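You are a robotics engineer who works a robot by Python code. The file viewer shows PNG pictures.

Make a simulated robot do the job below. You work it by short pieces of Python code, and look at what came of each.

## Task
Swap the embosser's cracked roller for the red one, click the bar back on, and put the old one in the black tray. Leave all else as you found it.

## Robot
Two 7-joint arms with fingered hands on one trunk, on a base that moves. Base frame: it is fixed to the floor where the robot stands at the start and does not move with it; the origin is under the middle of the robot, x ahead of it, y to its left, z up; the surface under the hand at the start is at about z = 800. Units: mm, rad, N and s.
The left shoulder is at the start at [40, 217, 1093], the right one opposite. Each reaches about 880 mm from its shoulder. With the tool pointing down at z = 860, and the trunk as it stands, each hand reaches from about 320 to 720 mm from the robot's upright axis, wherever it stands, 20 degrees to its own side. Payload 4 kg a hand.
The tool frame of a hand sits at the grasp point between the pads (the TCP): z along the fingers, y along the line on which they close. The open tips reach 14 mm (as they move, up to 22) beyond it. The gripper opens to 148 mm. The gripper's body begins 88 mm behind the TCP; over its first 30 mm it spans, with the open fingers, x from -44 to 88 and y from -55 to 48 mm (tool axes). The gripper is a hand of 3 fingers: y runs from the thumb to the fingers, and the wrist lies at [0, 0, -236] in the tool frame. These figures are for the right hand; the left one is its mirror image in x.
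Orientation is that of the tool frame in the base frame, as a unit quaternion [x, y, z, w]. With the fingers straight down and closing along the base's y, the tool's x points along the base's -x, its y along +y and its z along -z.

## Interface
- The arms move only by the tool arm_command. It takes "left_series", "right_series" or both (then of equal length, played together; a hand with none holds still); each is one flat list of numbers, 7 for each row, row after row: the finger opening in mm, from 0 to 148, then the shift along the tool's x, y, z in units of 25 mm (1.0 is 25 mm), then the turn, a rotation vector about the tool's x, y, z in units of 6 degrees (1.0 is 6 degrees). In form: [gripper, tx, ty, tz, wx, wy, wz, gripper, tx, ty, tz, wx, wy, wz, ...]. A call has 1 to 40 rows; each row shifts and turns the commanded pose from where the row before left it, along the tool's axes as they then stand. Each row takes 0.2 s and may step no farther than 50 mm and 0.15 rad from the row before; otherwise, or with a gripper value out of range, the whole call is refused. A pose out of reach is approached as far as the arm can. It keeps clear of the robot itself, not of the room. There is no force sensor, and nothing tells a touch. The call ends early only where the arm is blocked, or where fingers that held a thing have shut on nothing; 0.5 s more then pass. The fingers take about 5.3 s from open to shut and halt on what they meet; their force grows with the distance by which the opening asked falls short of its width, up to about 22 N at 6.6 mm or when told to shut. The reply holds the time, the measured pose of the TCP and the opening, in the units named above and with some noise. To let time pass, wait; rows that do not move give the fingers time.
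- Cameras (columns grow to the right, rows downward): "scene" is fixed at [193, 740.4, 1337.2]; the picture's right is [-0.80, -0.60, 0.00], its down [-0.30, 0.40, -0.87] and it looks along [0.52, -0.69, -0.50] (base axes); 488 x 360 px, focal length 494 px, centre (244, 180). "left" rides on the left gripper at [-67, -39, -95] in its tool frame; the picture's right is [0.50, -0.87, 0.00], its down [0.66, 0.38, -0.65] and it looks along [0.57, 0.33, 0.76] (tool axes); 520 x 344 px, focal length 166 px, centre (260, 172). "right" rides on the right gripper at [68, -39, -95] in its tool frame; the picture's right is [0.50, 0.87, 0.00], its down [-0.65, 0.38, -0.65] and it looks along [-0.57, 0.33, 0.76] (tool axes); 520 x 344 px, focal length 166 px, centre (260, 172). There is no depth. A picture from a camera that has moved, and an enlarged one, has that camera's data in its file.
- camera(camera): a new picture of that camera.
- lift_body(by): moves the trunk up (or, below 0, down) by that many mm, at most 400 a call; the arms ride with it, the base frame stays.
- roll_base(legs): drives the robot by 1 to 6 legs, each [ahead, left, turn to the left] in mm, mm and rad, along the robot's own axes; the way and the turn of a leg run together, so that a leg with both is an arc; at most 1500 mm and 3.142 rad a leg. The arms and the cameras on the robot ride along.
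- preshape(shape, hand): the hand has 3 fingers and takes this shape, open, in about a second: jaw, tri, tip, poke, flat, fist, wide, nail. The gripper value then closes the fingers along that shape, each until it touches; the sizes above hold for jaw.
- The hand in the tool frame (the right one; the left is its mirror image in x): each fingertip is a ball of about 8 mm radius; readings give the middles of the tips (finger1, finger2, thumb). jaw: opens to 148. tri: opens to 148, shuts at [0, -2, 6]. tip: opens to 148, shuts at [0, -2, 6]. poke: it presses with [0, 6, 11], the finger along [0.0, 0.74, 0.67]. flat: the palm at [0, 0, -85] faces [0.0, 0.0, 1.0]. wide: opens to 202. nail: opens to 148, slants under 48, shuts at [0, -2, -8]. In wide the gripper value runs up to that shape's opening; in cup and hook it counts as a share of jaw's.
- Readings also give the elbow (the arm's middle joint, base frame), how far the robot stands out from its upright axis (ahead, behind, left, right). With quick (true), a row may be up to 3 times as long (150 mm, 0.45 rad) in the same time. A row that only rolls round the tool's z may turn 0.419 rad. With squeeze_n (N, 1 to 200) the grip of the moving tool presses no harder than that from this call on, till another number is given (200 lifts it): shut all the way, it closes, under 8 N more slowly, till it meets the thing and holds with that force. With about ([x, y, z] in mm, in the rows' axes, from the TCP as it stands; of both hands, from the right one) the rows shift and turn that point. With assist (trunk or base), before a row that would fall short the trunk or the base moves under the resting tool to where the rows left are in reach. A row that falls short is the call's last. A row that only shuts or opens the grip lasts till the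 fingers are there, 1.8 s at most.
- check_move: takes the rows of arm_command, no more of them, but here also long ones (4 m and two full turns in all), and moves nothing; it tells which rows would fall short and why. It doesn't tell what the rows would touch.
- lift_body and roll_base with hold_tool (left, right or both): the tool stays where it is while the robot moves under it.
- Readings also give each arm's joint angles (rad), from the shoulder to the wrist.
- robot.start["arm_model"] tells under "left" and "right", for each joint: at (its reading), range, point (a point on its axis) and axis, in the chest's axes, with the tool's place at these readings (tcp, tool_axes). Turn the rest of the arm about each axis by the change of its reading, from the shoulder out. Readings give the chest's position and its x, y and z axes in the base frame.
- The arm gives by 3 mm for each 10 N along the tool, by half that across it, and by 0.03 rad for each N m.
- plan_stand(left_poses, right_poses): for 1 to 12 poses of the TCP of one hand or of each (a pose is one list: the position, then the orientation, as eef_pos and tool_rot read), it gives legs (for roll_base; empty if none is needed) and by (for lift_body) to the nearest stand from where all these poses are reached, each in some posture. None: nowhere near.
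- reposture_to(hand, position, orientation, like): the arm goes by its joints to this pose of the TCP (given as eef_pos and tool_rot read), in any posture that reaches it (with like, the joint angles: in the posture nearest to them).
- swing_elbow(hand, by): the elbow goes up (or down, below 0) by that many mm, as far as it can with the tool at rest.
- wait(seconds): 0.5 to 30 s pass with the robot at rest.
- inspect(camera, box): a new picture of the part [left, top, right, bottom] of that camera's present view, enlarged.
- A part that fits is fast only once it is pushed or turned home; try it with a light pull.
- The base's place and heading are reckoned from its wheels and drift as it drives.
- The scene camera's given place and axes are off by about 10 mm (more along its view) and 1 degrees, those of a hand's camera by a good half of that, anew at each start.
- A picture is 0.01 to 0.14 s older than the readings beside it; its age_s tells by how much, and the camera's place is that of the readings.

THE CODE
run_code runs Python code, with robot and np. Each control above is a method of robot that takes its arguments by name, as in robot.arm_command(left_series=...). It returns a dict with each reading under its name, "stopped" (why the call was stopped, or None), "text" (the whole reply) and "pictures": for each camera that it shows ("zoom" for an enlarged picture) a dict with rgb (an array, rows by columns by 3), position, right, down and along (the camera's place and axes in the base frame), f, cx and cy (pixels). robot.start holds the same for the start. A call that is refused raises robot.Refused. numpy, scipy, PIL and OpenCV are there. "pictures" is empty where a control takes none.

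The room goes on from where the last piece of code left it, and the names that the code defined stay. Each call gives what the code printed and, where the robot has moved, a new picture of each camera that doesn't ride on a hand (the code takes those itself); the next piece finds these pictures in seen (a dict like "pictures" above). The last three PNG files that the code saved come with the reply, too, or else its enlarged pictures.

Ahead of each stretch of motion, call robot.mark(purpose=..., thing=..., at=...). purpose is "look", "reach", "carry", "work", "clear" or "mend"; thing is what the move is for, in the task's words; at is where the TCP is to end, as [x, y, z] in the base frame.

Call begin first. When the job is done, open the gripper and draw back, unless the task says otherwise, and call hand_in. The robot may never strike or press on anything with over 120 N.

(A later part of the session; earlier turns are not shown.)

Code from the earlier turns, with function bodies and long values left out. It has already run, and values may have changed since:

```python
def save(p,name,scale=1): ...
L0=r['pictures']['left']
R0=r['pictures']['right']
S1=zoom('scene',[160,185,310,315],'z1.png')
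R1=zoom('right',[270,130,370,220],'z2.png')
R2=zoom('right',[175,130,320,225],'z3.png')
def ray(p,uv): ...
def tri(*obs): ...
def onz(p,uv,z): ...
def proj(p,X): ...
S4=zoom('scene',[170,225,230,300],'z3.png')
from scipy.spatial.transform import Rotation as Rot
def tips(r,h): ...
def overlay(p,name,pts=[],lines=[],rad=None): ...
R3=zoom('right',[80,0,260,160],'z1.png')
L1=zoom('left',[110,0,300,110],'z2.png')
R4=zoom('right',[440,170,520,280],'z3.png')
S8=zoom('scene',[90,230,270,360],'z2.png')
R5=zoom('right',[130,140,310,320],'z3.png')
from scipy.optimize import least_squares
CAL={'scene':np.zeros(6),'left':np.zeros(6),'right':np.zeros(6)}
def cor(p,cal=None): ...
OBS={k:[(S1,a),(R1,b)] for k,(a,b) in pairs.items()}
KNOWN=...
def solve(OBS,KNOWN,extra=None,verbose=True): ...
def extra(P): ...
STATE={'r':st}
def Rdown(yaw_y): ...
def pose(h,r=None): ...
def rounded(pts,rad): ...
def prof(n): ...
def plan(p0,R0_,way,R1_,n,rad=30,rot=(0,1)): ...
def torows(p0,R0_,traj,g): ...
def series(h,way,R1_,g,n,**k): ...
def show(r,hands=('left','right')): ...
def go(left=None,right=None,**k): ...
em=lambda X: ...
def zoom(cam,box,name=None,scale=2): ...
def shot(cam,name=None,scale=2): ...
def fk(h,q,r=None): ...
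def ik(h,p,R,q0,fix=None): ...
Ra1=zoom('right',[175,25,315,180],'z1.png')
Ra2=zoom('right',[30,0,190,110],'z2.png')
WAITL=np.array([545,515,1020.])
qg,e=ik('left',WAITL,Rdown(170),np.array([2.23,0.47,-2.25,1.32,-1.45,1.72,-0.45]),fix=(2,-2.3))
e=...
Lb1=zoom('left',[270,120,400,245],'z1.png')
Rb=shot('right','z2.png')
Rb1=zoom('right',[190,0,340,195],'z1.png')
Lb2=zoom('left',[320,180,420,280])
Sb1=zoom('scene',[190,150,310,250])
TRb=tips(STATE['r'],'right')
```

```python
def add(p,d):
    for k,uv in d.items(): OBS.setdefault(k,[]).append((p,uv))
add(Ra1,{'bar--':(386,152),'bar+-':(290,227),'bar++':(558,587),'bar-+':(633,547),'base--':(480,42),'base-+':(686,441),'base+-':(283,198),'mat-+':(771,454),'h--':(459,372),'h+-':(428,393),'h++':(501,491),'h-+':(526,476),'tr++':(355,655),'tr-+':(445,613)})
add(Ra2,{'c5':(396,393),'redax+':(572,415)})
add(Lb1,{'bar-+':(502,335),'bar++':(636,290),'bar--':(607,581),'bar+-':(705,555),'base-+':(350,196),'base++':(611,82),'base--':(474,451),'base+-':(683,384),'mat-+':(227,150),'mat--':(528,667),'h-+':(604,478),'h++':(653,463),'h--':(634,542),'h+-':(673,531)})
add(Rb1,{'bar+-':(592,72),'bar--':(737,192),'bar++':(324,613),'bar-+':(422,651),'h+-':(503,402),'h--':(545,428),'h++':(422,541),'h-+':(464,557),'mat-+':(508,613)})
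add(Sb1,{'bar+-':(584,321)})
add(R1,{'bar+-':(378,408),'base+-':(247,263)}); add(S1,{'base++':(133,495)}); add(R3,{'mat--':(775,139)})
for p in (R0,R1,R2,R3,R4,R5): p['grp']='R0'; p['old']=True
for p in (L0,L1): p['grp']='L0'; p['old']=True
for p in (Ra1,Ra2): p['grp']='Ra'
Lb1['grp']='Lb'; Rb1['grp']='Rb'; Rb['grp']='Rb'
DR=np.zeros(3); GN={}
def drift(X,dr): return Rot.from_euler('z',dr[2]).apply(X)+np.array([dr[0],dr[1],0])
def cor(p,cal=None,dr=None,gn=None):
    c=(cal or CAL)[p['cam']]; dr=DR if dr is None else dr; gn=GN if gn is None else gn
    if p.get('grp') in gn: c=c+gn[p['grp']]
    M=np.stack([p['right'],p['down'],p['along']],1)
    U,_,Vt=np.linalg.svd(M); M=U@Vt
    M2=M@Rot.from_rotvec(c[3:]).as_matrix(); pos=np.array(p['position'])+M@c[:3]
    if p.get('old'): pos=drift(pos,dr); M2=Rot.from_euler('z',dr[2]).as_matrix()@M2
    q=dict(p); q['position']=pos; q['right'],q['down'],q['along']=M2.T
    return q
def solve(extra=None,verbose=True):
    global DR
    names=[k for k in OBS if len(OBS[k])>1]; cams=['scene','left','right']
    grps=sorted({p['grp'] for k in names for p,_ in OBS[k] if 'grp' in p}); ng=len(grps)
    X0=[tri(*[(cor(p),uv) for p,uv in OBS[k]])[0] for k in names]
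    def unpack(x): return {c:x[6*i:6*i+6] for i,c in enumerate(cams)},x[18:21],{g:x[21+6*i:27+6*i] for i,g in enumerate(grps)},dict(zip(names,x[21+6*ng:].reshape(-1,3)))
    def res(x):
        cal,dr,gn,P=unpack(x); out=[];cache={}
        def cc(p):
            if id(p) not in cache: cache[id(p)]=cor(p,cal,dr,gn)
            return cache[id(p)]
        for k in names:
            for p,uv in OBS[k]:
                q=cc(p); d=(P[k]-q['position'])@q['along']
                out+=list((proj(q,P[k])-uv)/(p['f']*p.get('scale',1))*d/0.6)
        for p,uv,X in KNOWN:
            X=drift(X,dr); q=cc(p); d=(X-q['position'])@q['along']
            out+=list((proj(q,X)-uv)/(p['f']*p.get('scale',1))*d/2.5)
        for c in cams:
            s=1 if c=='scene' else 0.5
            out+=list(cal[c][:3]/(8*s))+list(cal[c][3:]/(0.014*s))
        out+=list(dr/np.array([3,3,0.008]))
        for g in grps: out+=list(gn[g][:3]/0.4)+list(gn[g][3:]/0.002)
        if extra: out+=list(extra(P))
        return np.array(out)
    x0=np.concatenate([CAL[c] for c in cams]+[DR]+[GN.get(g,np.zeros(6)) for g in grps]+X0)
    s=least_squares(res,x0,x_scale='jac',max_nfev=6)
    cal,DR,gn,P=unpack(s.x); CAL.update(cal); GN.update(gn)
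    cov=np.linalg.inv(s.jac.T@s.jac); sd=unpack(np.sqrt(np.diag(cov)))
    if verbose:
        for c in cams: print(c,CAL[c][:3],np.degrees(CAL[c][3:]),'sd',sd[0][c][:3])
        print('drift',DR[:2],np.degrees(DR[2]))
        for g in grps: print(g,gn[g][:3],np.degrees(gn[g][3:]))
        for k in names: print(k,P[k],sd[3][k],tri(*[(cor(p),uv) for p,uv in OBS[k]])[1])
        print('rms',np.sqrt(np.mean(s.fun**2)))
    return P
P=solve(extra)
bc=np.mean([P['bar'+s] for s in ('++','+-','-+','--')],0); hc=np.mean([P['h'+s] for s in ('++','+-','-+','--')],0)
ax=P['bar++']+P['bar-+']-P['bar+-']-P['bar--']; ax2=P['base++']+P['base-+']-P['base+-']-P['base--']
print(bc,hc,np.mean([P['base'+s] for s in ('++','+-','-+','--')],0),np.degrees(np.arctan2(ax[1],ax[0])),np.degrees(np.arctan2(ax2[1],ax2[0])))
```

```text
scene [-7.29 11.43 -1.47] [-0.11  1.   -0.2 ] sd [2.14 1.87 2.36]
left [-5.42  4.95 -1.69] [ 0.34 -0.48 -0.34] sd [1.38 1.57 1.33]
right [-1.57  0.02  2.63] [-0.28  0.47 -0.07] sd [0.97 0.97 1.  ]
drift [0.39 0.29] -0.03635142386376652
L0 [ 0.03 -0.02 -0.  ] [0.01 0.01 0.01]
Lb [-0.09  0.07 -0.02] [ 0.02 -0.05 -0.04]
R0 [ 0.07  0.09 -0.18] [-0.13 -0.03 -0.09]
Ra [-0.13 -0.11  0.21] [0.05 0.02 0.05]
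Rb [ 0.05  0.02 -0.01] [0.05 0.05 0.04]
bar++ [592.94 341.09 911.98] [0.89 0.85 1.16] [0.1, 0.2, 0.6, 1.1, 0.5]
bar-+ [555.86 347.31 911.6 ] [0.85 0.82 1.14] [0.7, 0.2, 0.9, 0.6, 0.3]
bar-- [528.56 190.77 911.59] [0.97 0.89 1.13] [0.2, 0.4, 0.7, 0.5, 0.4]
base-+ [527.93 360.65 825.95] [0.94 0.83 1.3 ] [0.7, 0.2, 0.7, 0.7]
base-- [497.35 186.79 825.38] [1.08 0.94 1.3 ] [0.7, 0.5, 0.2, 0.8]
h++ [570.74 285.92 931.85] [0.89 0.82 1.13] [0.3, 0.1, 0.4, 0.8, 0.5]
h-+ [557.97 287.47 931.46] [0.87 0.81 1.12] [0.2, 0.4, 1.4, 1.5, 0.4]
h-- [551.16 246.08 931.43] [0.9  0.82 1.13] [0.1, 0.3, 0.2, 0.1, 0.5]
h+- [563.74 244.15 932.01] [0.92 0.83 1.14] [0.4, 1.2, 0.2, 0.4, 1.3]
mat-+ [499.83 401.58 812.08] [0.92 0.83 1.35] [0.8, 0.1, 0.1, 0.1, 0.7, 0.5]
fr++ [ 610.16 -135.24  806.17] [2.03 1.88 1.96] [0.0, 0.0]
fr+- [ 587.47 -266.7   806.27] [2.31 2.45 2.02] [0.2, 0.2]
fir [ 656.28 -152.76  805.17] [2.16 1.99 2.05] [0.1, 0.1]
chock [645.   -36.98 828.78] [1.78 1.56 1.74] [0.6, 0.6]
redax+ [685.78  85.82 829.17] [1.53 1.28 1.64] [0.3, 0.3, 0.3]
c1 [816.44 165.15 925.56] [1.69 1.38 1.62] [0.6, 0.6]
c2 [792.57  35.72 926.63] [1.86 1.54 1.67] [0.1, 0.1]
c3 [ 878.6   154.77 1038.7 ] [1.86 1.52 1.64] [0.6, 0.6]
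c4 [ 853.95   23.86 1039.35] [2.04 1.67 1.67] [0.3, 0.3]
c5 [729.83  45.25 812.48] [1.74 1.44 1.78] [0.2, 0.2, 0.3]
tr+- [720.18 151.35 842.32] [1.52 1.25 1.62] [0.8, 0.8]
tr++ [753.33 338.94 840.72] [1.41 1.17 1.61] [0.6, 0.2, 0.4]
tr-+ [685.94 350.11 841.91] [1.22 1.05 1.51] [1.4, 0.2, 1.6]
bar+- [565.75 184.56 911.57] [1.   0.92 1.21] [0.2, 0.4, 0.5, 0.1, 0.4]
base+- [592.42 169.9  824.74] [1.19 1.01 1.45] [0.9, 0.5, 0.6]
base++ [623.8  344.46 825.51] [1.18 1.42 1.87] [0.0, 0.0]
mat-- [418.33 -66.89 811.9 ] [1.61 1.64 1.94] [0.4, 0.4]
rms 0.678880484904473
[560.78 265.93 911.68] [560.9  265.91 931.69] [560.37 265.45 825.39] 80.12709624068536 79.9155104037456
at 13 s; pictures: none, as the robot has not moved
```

```python
YAW=170.1
Uv=np.array([np.cos(np.radians(YAW-180)),np.sin(np.radians(YAW-180)),0]); Vv=np.array([-Uv[1],Uv[0],0]); Zv=np.array([0,0,1.])
EC=np.array([560.8,265.9,0])
def W(u,v,z): return EC+u*Uv+v*Vv+z*Zv
def E(X): X=np.array(X)-EC; return np.stack([X@Uv,X@Vv,X@Zv],-1)
Sref=zoom('scene',[160,185,310,315])
robot.mark(purpose='reach',thing='the bar',at=W(-6.2,0,929.5).tolist())
r=go(right=series('right',[W(-6.2,0,929.5)],Rdown(YAW),46,5)); print(E(r['right_eef_pos']))
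Rc1=zoom('right',[190,100,340,230],'z1.png')
Sc1=zoom('scene',[200,175,280,245],'z2.png')
Lc1=zoom('left',[320,170,400,240],'z3.png')
```

```text
t 14.2 stopped None
right [554.  267.3 931.2] yawY 170.34 z [0.003, 0.003, -1.0] w 45.5 [[27.6, 15.3, 6.0], [-26.8, 15.2, 6.2], [-0.6, -30.8, 7.2]] elbow [546.4, -12.2, 1190.3] q [1.857, 0.211, -1.737, 1.576, -1.847, 1.765, 1.299]
[ -6.94   0.21 931.2 ]
at 14 s; pictures: scene, z1.png, z2.png, z3.png
```

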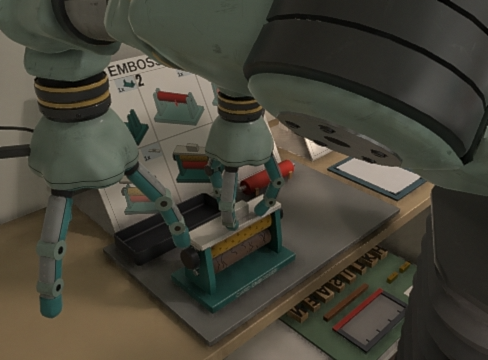

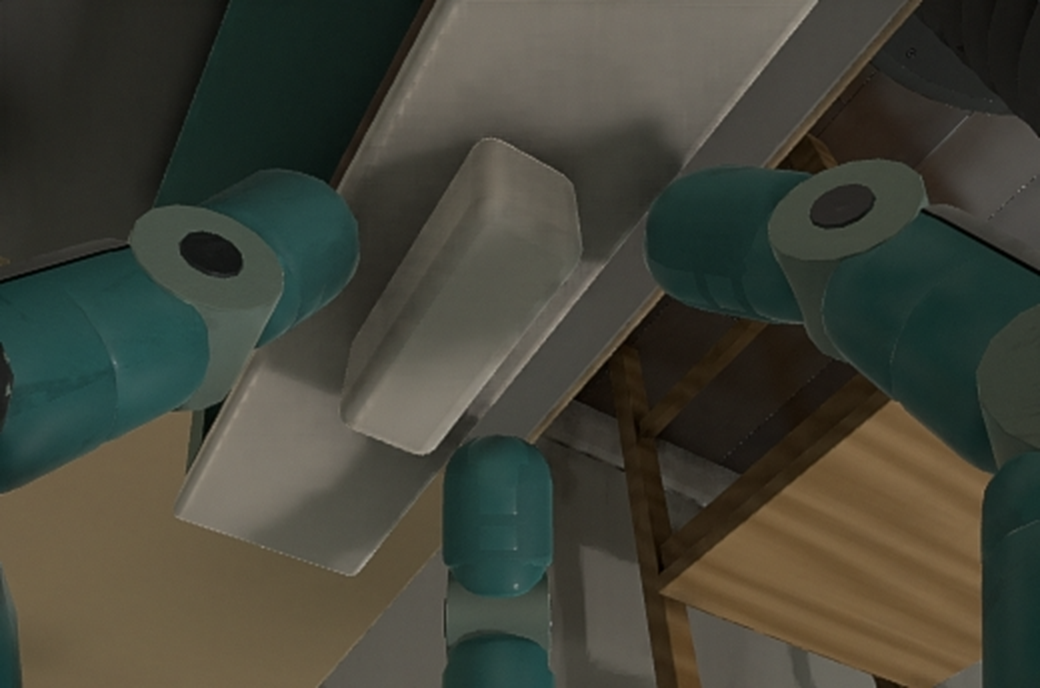

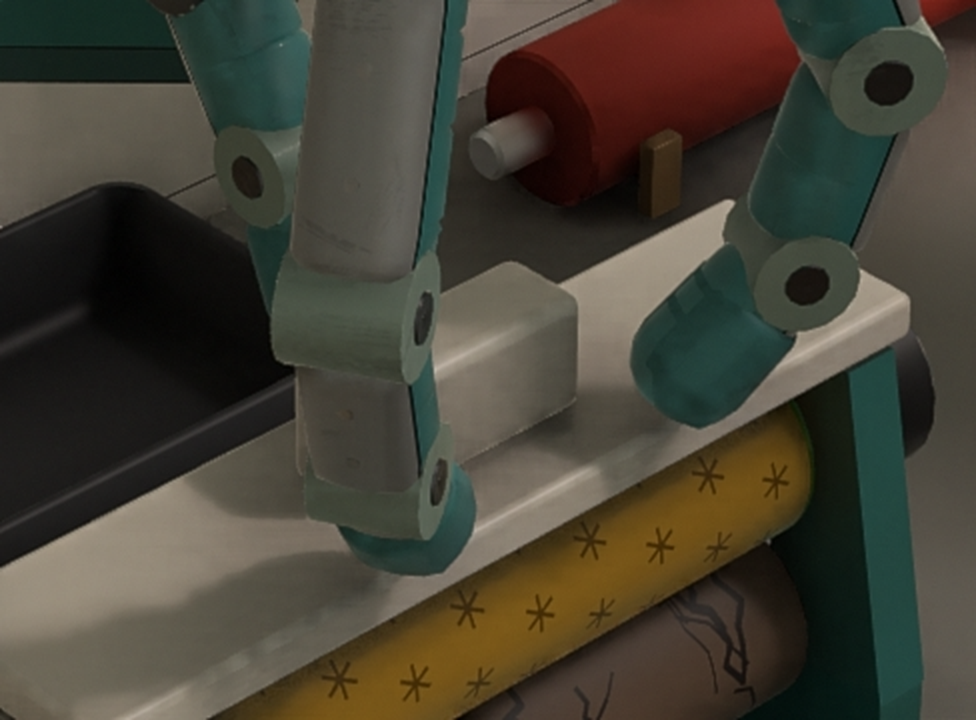

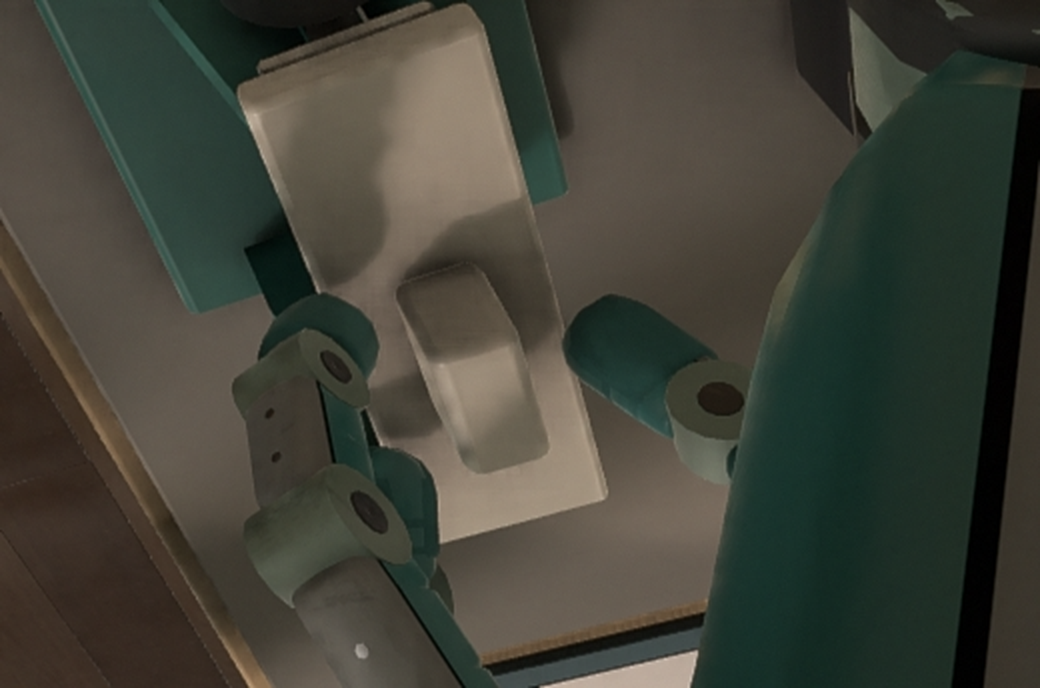

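```python
r=go(right=[0,0,0,0,0,0,0]); print(E(r['right_eef_pos']))
BAR_GRASP=r
Rd1=zoom('right',[190,100,340,230],'z1.png'); Rd0=shot('right')
Sd1=zoom('scene',[160,185,310,315],'z2.png')
Ld1=zoom('left',[320,170,400,240],'z3.png')
```

```text
t 16.5 stopped None
right [554.2 266.4 930.4] yawY 170.34 z [0.003, -0.0, -1.0] w 18.3 [[5.4, 4.7, 5.3], [-6.9, 6.0, 3.0], [0.1, -21.2, 5.4]] elbow [546.4, -12.2, 1190.3] q [1.855, 0.211, -1.738, 1.578, -1.848, 1.765, 1.3]
[ -6.59  -0.64 930.4 ]
at 17 s; pictures: scene, z1.png, z2.png, z3.png
```

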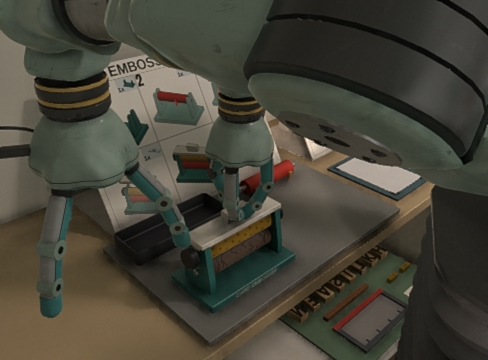

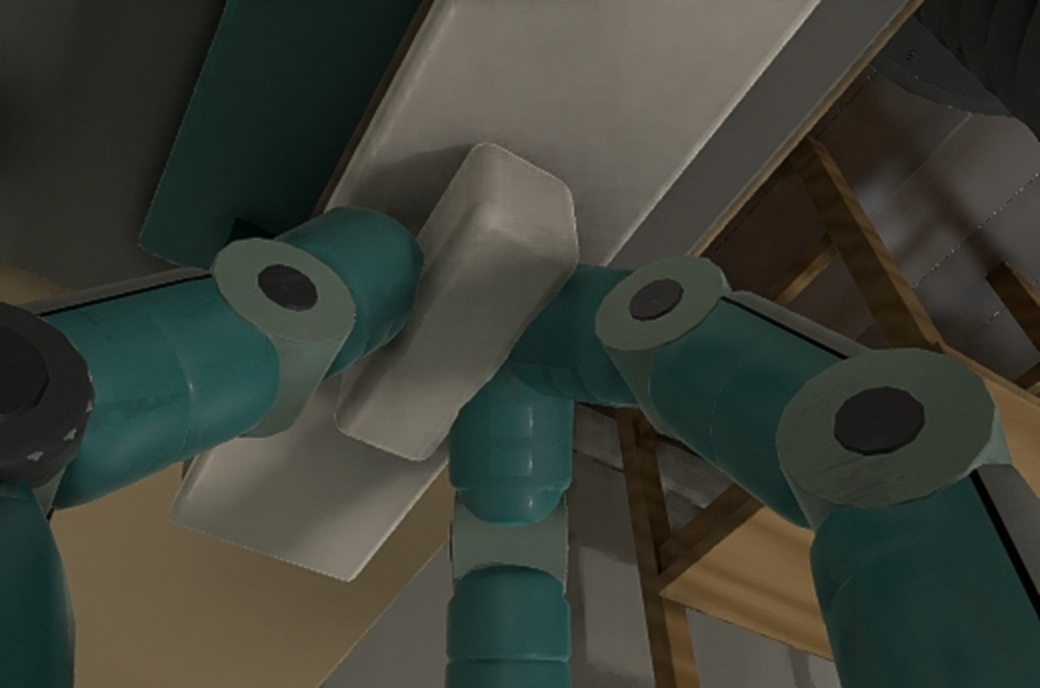

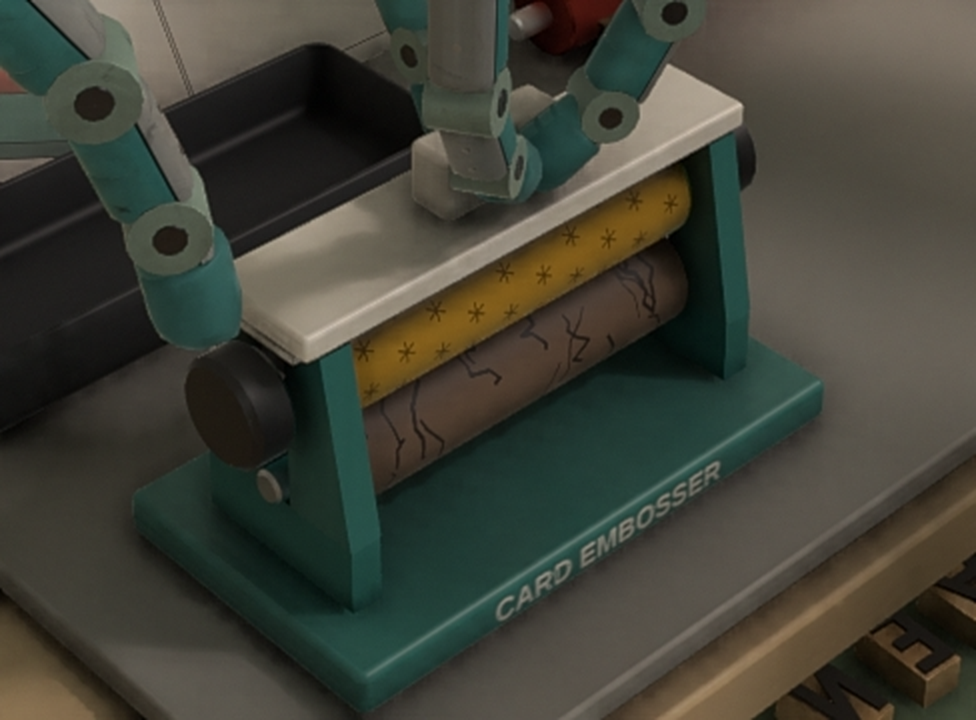

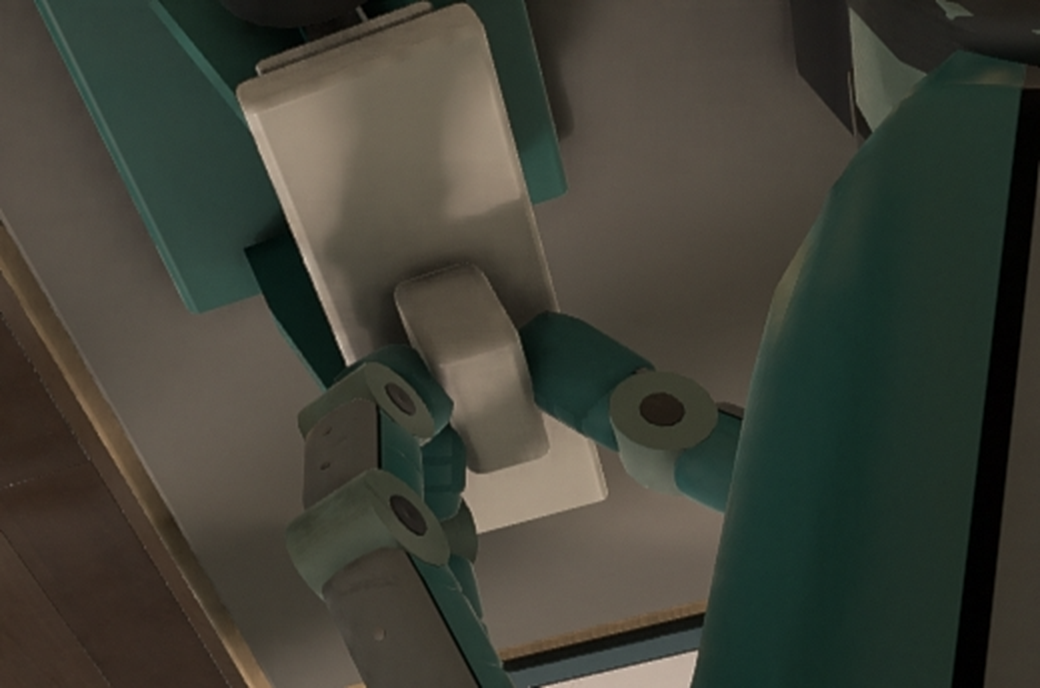

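```python
p,R=pose('right')
robot.mark(purpose='work',thing='the bar',at=(p+[0,0,9]).tolist())
r=go(right=series('right',[p+[0,0,9]],None,0,5)); print(E(r['right_eef_pos']))
Re1=zoom('right',[190,100,340,230],'z1.png'); Re0=shot('right')
Se1=zoom('scene',[160,185,310,315],'z2.png')
Le1=zoom('left',[320,170,400,240],'z3.png')
```

```text
t 17.8 stopped None
right [553.1 266.9 939.9] yawY 170.34 z [0.003, 0.003, -1.0] w 18.1 [[5.4, 4.7, 5.3], [-6.7, 4.9, 2.7], [0.1, -21.2, 5.4]] elbow [546.7, -13.9, 1194.0] q [1.873, 0.211, -1.733, 1.571, -1.836, 1.777, 1.29]
[ -7.76  -0.34 939.9 ]
at 18 s; pictures: scene, z1.png, z2.png, z3.png
```

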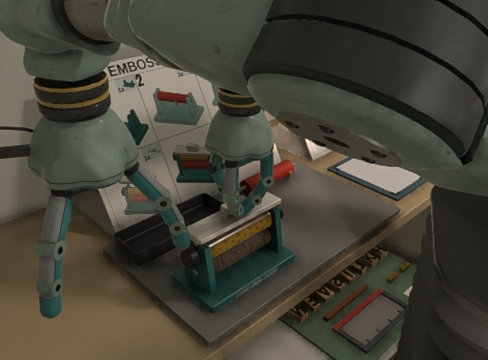

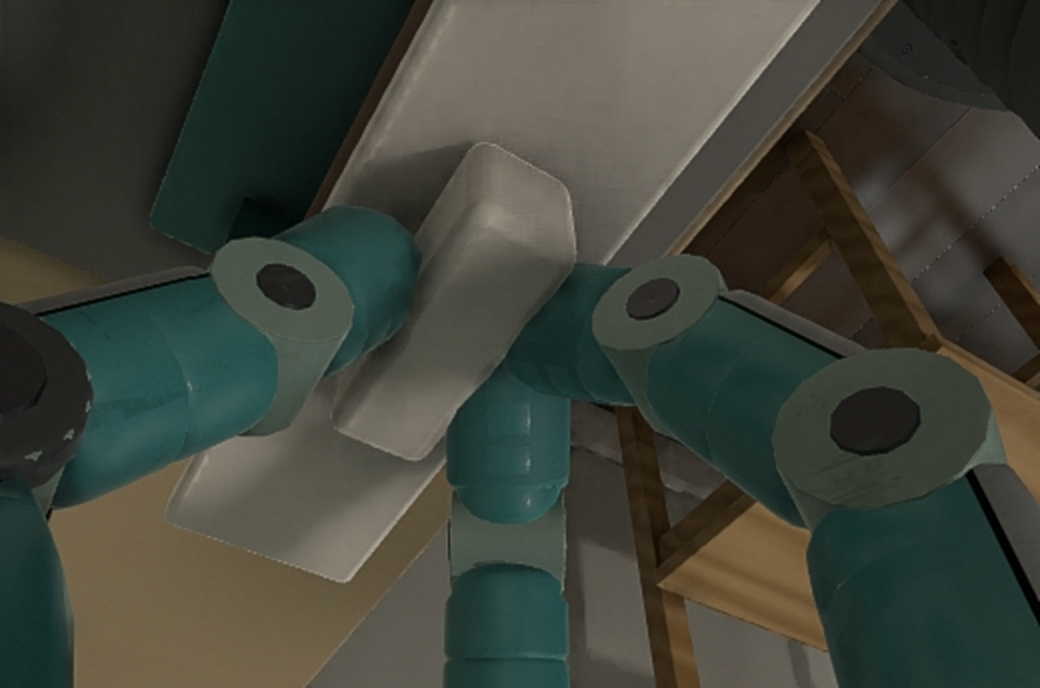

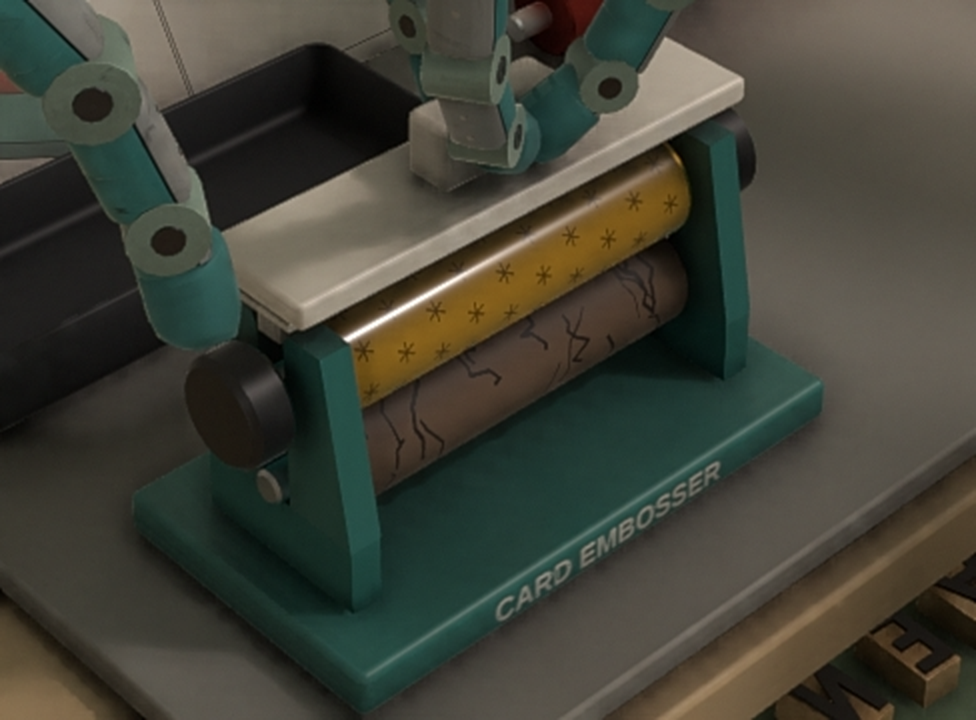

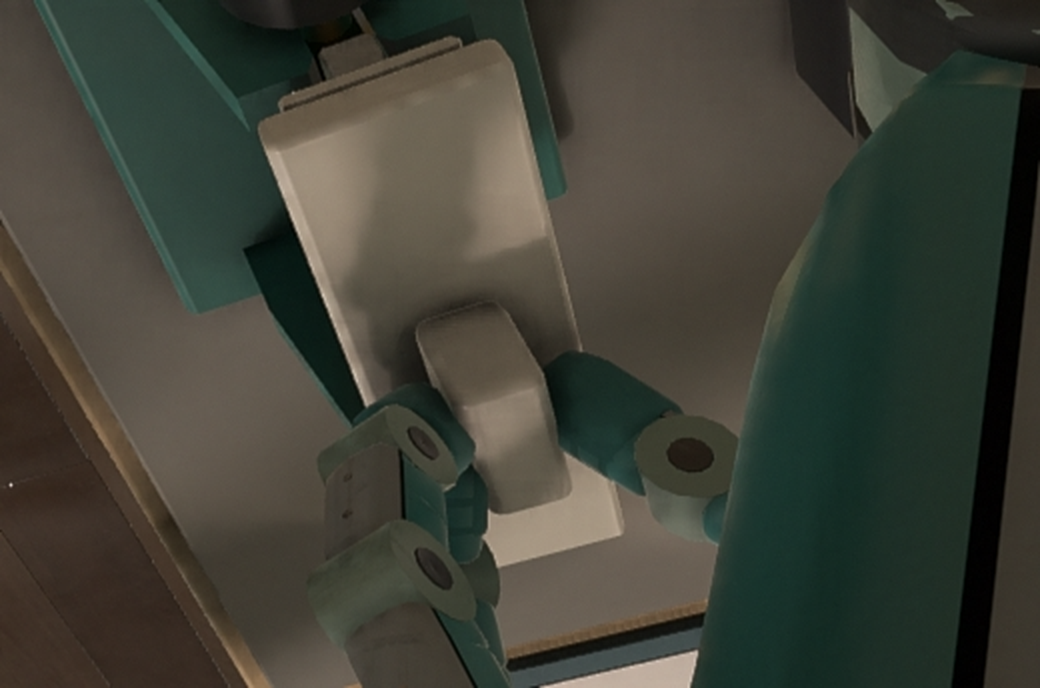

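```python
Se2=zoom('scene',[175,222,225,272],'z1.png')
Le2=zoom('left',[320,155,365,195],'z2.png')
```

```text
at 18 s; pictures: z1.png, z2.png
```

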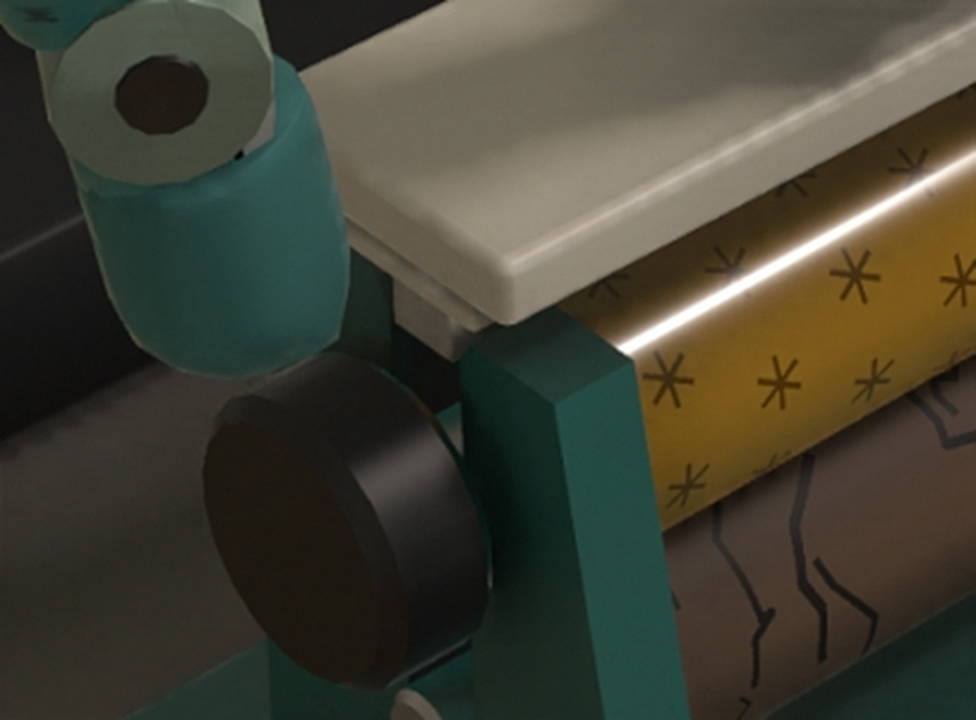

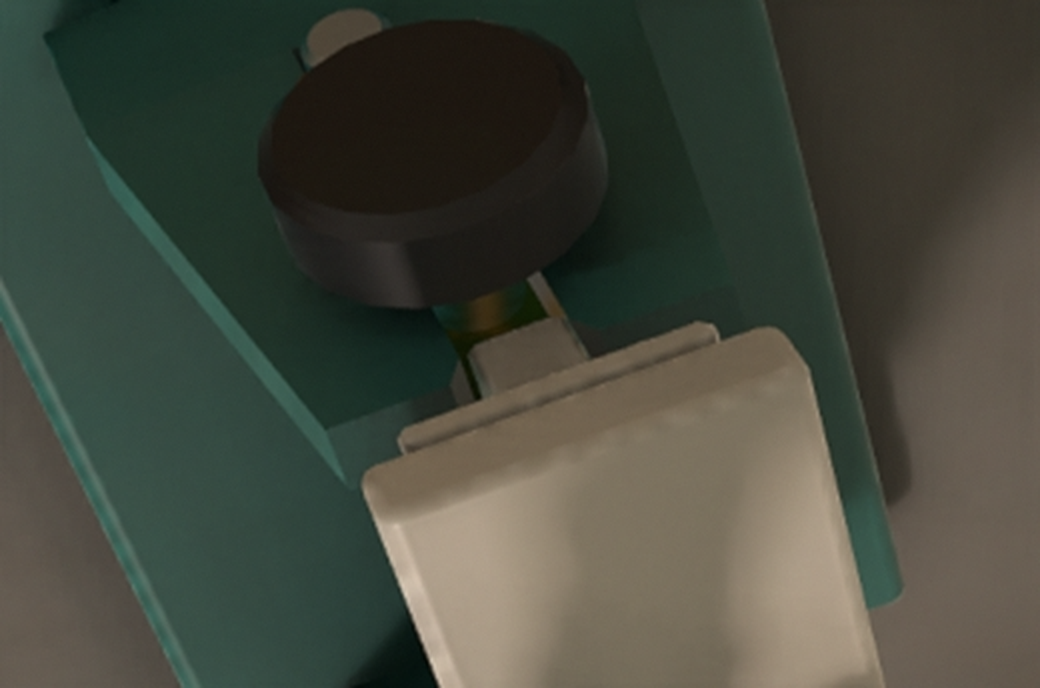

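```python
def T(*obs):
    x,e=tri(*[(cor(p),uv) for p,uv in obs]); return E(x),e
def onplane(p,uv,k,val):
    o,d=ray(cor(p),uv); o=E(o); d=np.array([d@Uv,d@Vv,d[2]]); return o+d*(val-o[k])/d[k]
print('lug near',T((Se2,(453,361)),(Le2,(469,348))))
print('lug far',T((Se2,(395,322)),(Le2,(562,314))))
print('cheek top near outer',T((Se2,(556,404)),(Le2,(326,429))))
print('bar corner',T((Se2,(511,268)),(Le2,(392,526))))
print('knob face',T((Se2,(293,551)),(Le2,(422,117))))
print('axle end',T((S4,(442,459)),(Le2,(345,36))))
print('cheek foot',T((S4,(590,678)),(Le2,(44,36))))
print('cheek inner top',onplane(Se2,(634,360),2,904.5),onplane(Se2,(556,404),2,904.5),onplane(Se2,(475,347),2,904.5))
print('far cheek',onplane(Se1,(709,147),2,904.5),onplane(Se1,(734,134),2,904.5))
print('mat z', onplane(S8,(667,468),1,88),onplane(Sc1,(652,218),1,-213), E(P['redax+']),E(P['chock']))
print('mat',E(P['mat-+']),E(P['mat--']),'tray',E(P['tr++']),E(P['tr+-']),E(P['tr-+']))
```

```text
lug near (array([ -3.31,  74.65, 900.35]), [0.4, 0.4])
lug far (array([  5.84,  74.47, 900.02]), [0.5, 0.5])
cheek top near outer (array([-18.93,  74.55, 903.98]), [0.4, 0.4])
bar corner (array([-17.37,  78.03, 921.38]), [0.7, 0.7])
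knob face (array([  1.62,  91.24, 883.4 ]), [0.7, 0.7])
axle end (array([  0.48,  78.15, 853.1 ]), [0.2, 0.2])
cheek foot (array([-29.32,  74.81, 827.62]), [0.5, 0.5])
cheek inner top [-19.71  65.61 904.5 ] [-19.83  75.47 904.5 ] [ -7.72  75.51 904.5 ]
far cheek [-20.08 -65.29 904.5 ] [-20.35 -75.28 904.5 ]
mat z [-49.19  88.   815.33] [ 165.14 -213.    785.58] [ 154.08 -155.91  829.17] [ 135.02 -283.89  828.78]
mat [-83.39 123.18 812.08] [ -83.13 -352.33  811.9 ] tray [177.11 105.06 840.72] [176.7  -85.44 842.32] [108.8  104.47 841.91]
at 18 s; pictures: none, as the robot has not moved
```

```python
BARPARK=W(-7,-205,853.0)
pr,Rr=pose('right'); pl,Rl=pose('left')
tr_r=plan(pr,Rr,[W(-7,0,975),W(-7,-205,975),W(-7,-205,860)],Rdown(YAW),15,rad=35)
tr_r+=[(W(-7,-205,z),Rdown(YAW)) for z in (856,854,853)]
tr_l=[(pl,Rl)]*3+plan(pl,Rl,[W(-6.2,0,985),W(-6.2,0,932)],Rdown(YAW),15,rad=45)
sr=torows(pr,Rr,tr_r,0); sl=torows(pl,Rl,tr_l,70)
c=robot.check_move(left_series=sl,right_series=sr); print(c['text'])
if 'every row is in reach' in c['text']:
    robot.mark(purpose='carry',thing='the bar',at=BARPARK.tolist())
    r=go(left=sl,right=sr); print(E(r['right_eef_pos']),E(r['left_eef_pos']))
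    Rf1=zoom('right',[190,100,340,230],'z1.png'); Rf0=shot('right','z2.png'); Lf0=shot('left','z3.png')
```

```text
every row is in reach
left fingertips at the last pose, as now bent (base frame): [[525.0, 344.0, 927.0], [500.0, 205.0, 926.0], [634.0, 253.0, 926.0]]
right fingertips at the last pose, as now bent (base frame): [[513.0, 61.0, 848.0], [516.0, 73.0, 850.0], [540.0, 62.0, 848.0]]
t 22.5 stopped None
left [553.3 266.9 931.6] yawY 170.02 z [-0.001, 0.004, -1.0] w 69.9 [[-37.1, 22.3, 5.7], [37.1, 20.8, 5.9], [-0.1, -43.4, 6.3]] elbow [356.0, 457.3, 1245.6] q [2.039, 0.145, -2.014, 1.562, -1.51, 1.478, 0.279]
right [518.7  65.2 854.1] yawY 170.18 z [0.003, 0.003, -1.0] w 18.0 [[4.1, 5.7, 4.5], [-8.4, 7.4, 3.4], [-0.4, -17.0, 3.2]] elbow [547.3, -212.3, 1137.6] q [1.758, 0.761, -1.812, 2.227, -2.046, 1.677, 1.457]
[  -6.97 -204.95  854.1 ] [ -7.56  -0.3  931.6 ]
at 23 s; pictures: scene, z1.png, z2.png, z3.png
```

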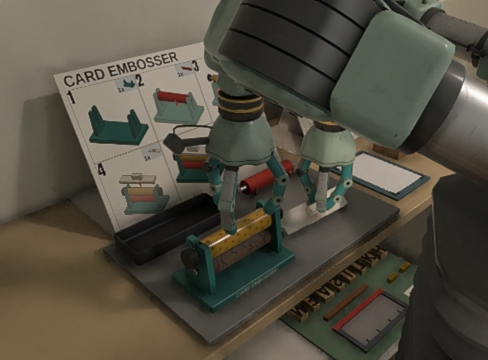

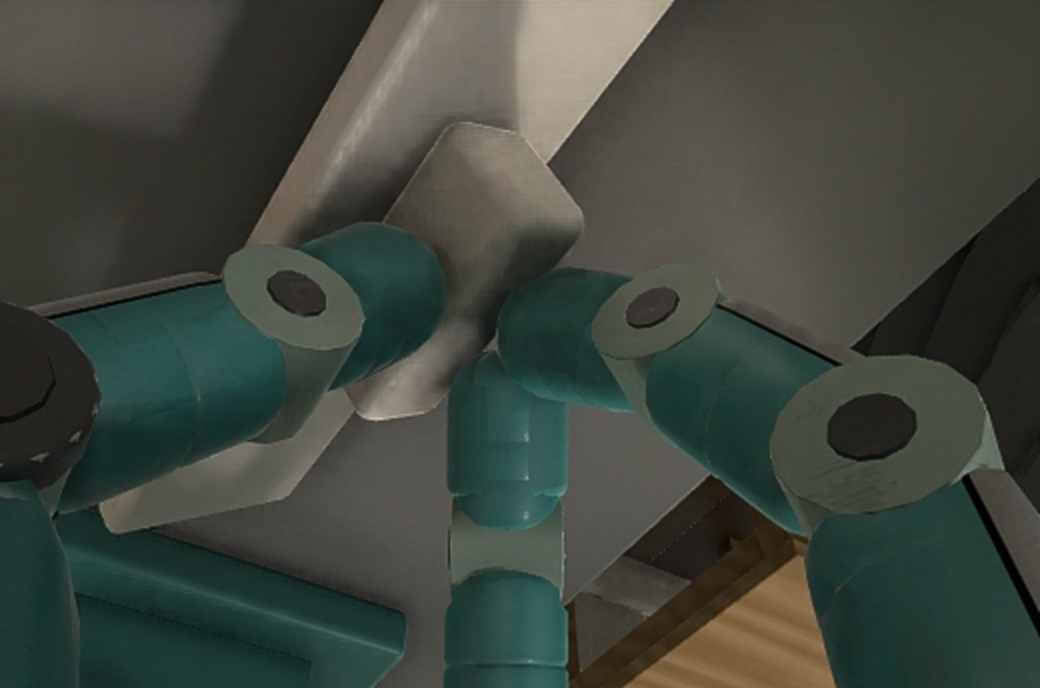

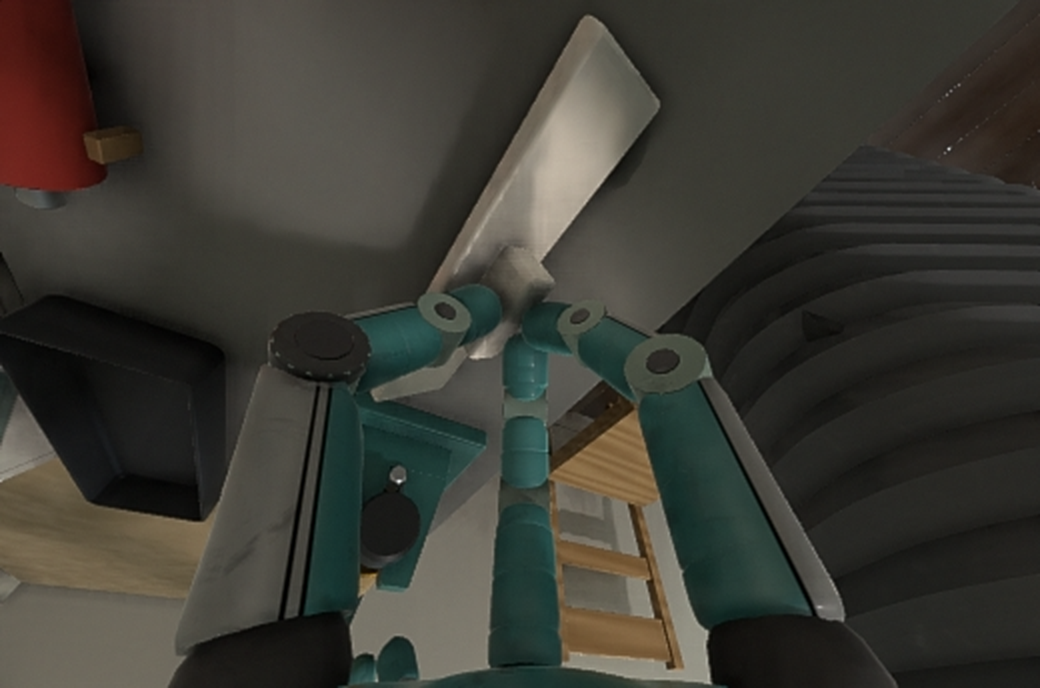

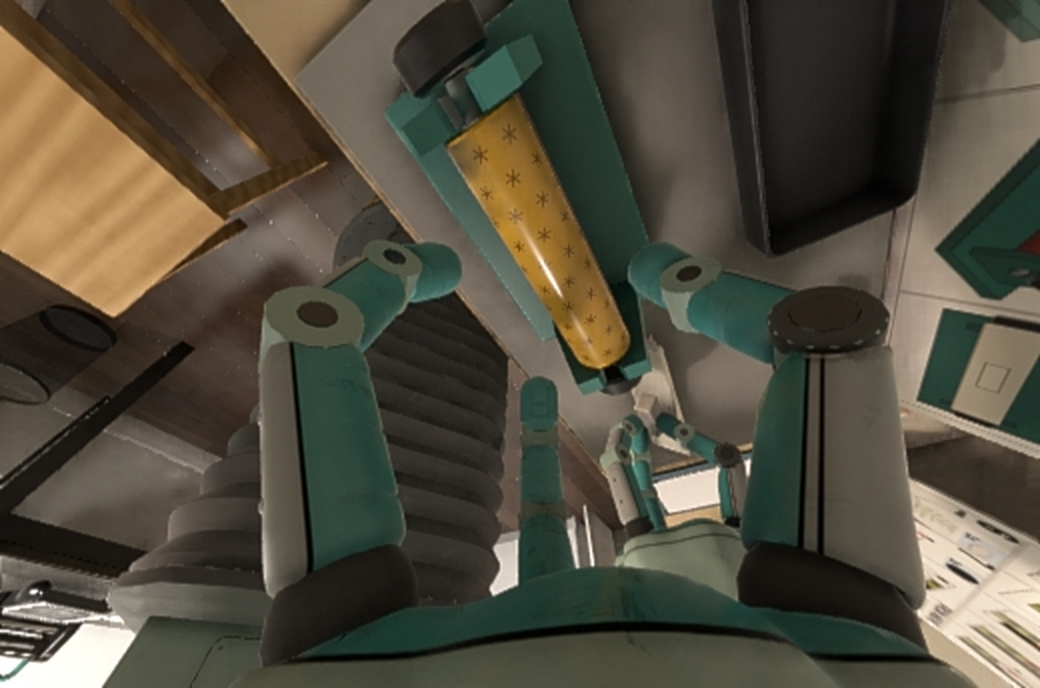

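```python
Sf1=zoom('scene',[275,175,360,245],'z1.png')
Lf1=zoom('left',[295,160,365,235],'z2.png')
Rf2=zoom('right',[170,0,345,205],'z3.png')
```

```text
at 23 s; pictures: z1.png, z2.png, z3.png
```

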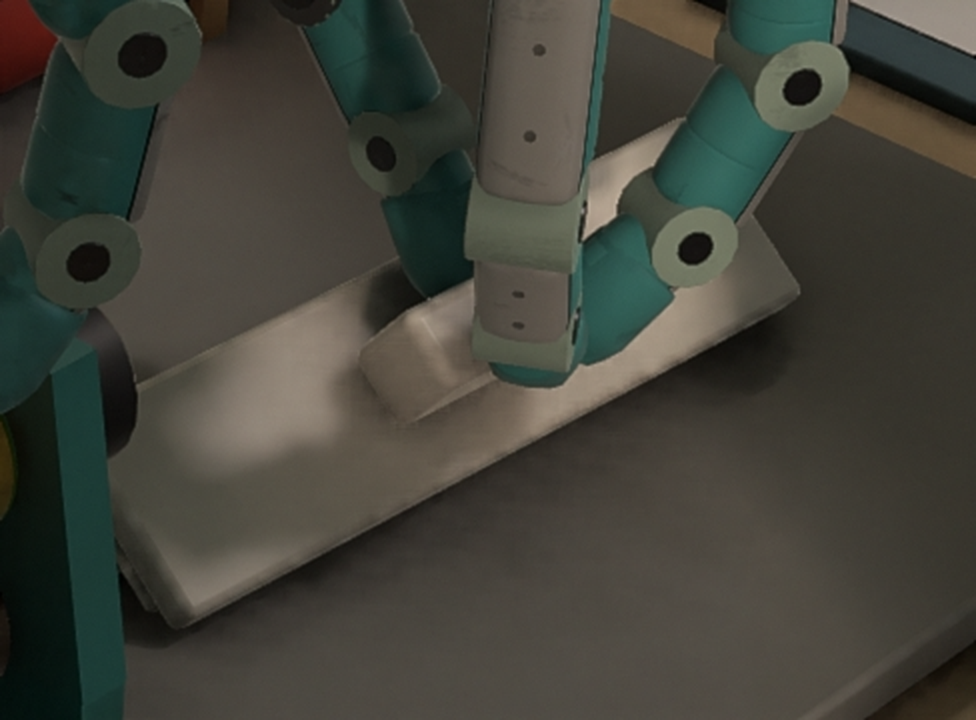

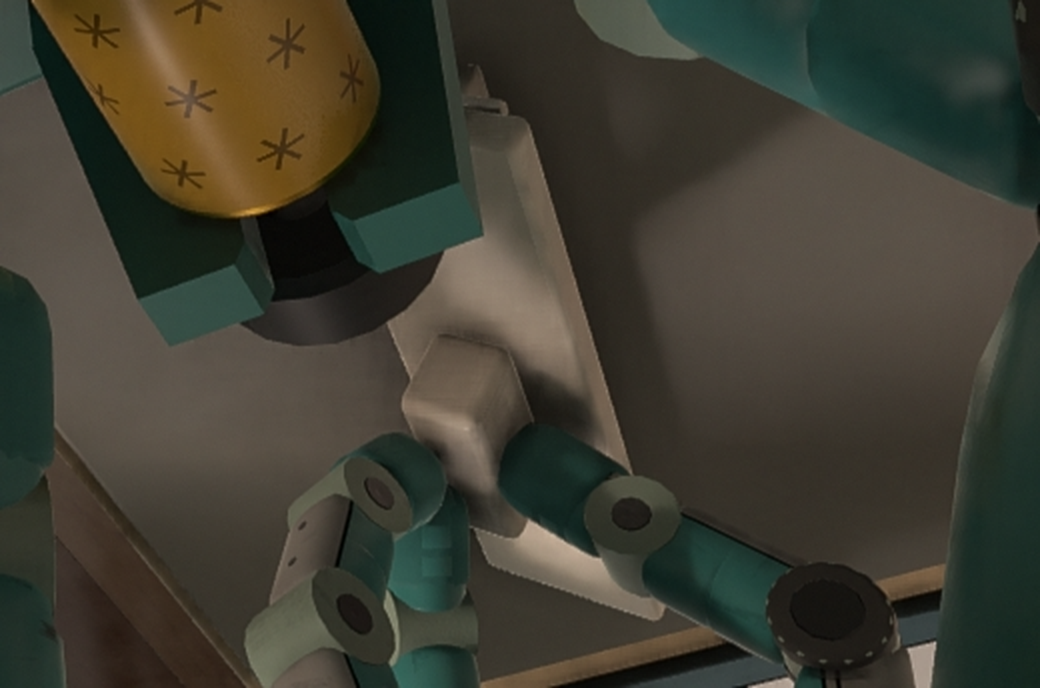

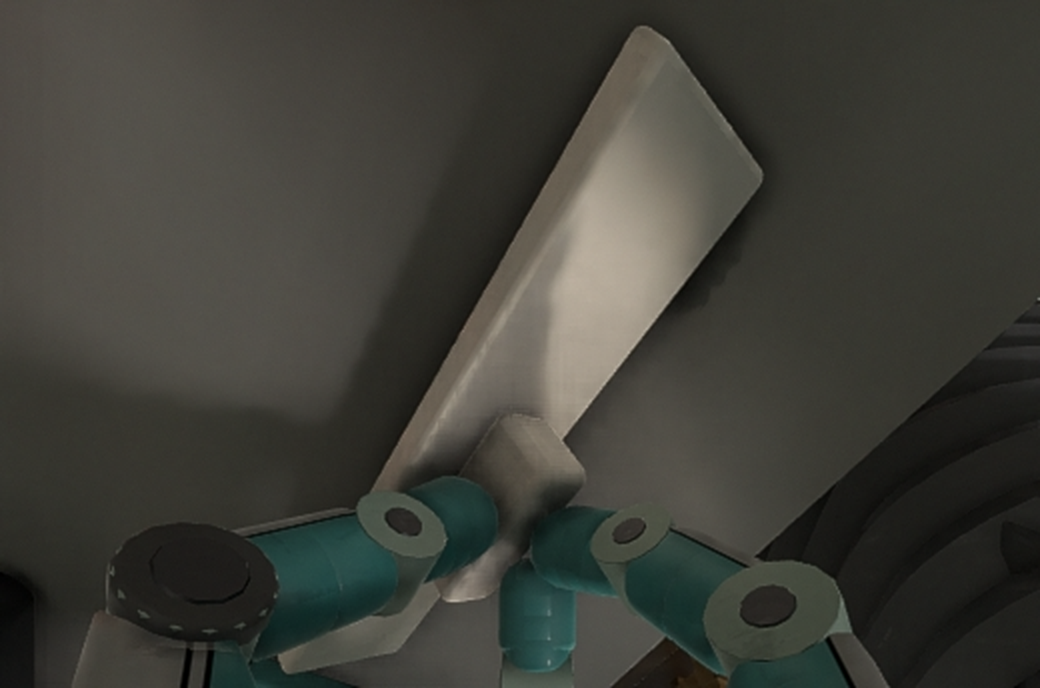

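```python
print('top near -v',T((Sf1,(799,290)),(Rf2,(760,179)),(Lf1,(490,565))))
print('top far -v',T((Sf1,(680,118)),(Rf2,(669,47)),(Lf1,(657,618))))
print('top far +v',T((Rf2,(283,674)),(Lf1,(506,153))))
print('top near +v',T((Sf1,(195,613)),(Rf2,(402,648))))
print('h top far +v',T((Sf1,(414,313)),(Lf1,(470,430)),(Rf1,(365,418))))
print('h top near +v',T((Sf1,(447,378)),(Lf1,(404,410)),(Rf1,(432,411))))
print('lug far +v',onplane(Lf1,(474,63),1,-205+75))
print('near bottom edge',onplane(Sf1,(180,629),1,-205+80))
print('chock foot',T((Sc1,(680,203)),(Rf0,(135,128))),T((Sc1,(652,218)),(Rf0,(143,152))))
```

```text
top near -v (array([ -10.94, -282.42,  821.06]), [0.6, 1.1, 1.6])
top far -v (array([  19.31, -284.02,  843.72]), [0.6, 2.2, 1.9])
top far +v (array([  28.7 , -126.47,  844.8 ]), [0.8, 0.8])
top near +v (array([  -3.27, -125.71,  820.7 ]), [1.2, 1.2])
h top far +v (array([   3.27, -184.48,  852.53]), [0.6, 1.6, 1.2])
h top near +v (array([  -6.98, -183.4 ,  844.54]), [0.5, 1.7, 2.0])
lug far +v [  30.88 -130.    818.19]
near bottom edge [   0.62 -125.    816.25]
chock foot (array([ 134.01, -188.51,  813.57]), [0.1, 0.1]) (array([ 133.33, -180.59,  813.4 ]), [0.4, 0.4])
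at 23 s; pictures: none, as the robot has not moved
```

```python
Lf2=zoom('left',[180,0,290,95],'z1.png')
Sf2=zoom('scene',[178,225,228,265],'z2.png')
Sf3=zoom('scene',[245,190,295,230],'z3.png')
```

```text
at 23 s; pictures: z1.png, z2.png, z3.png
```

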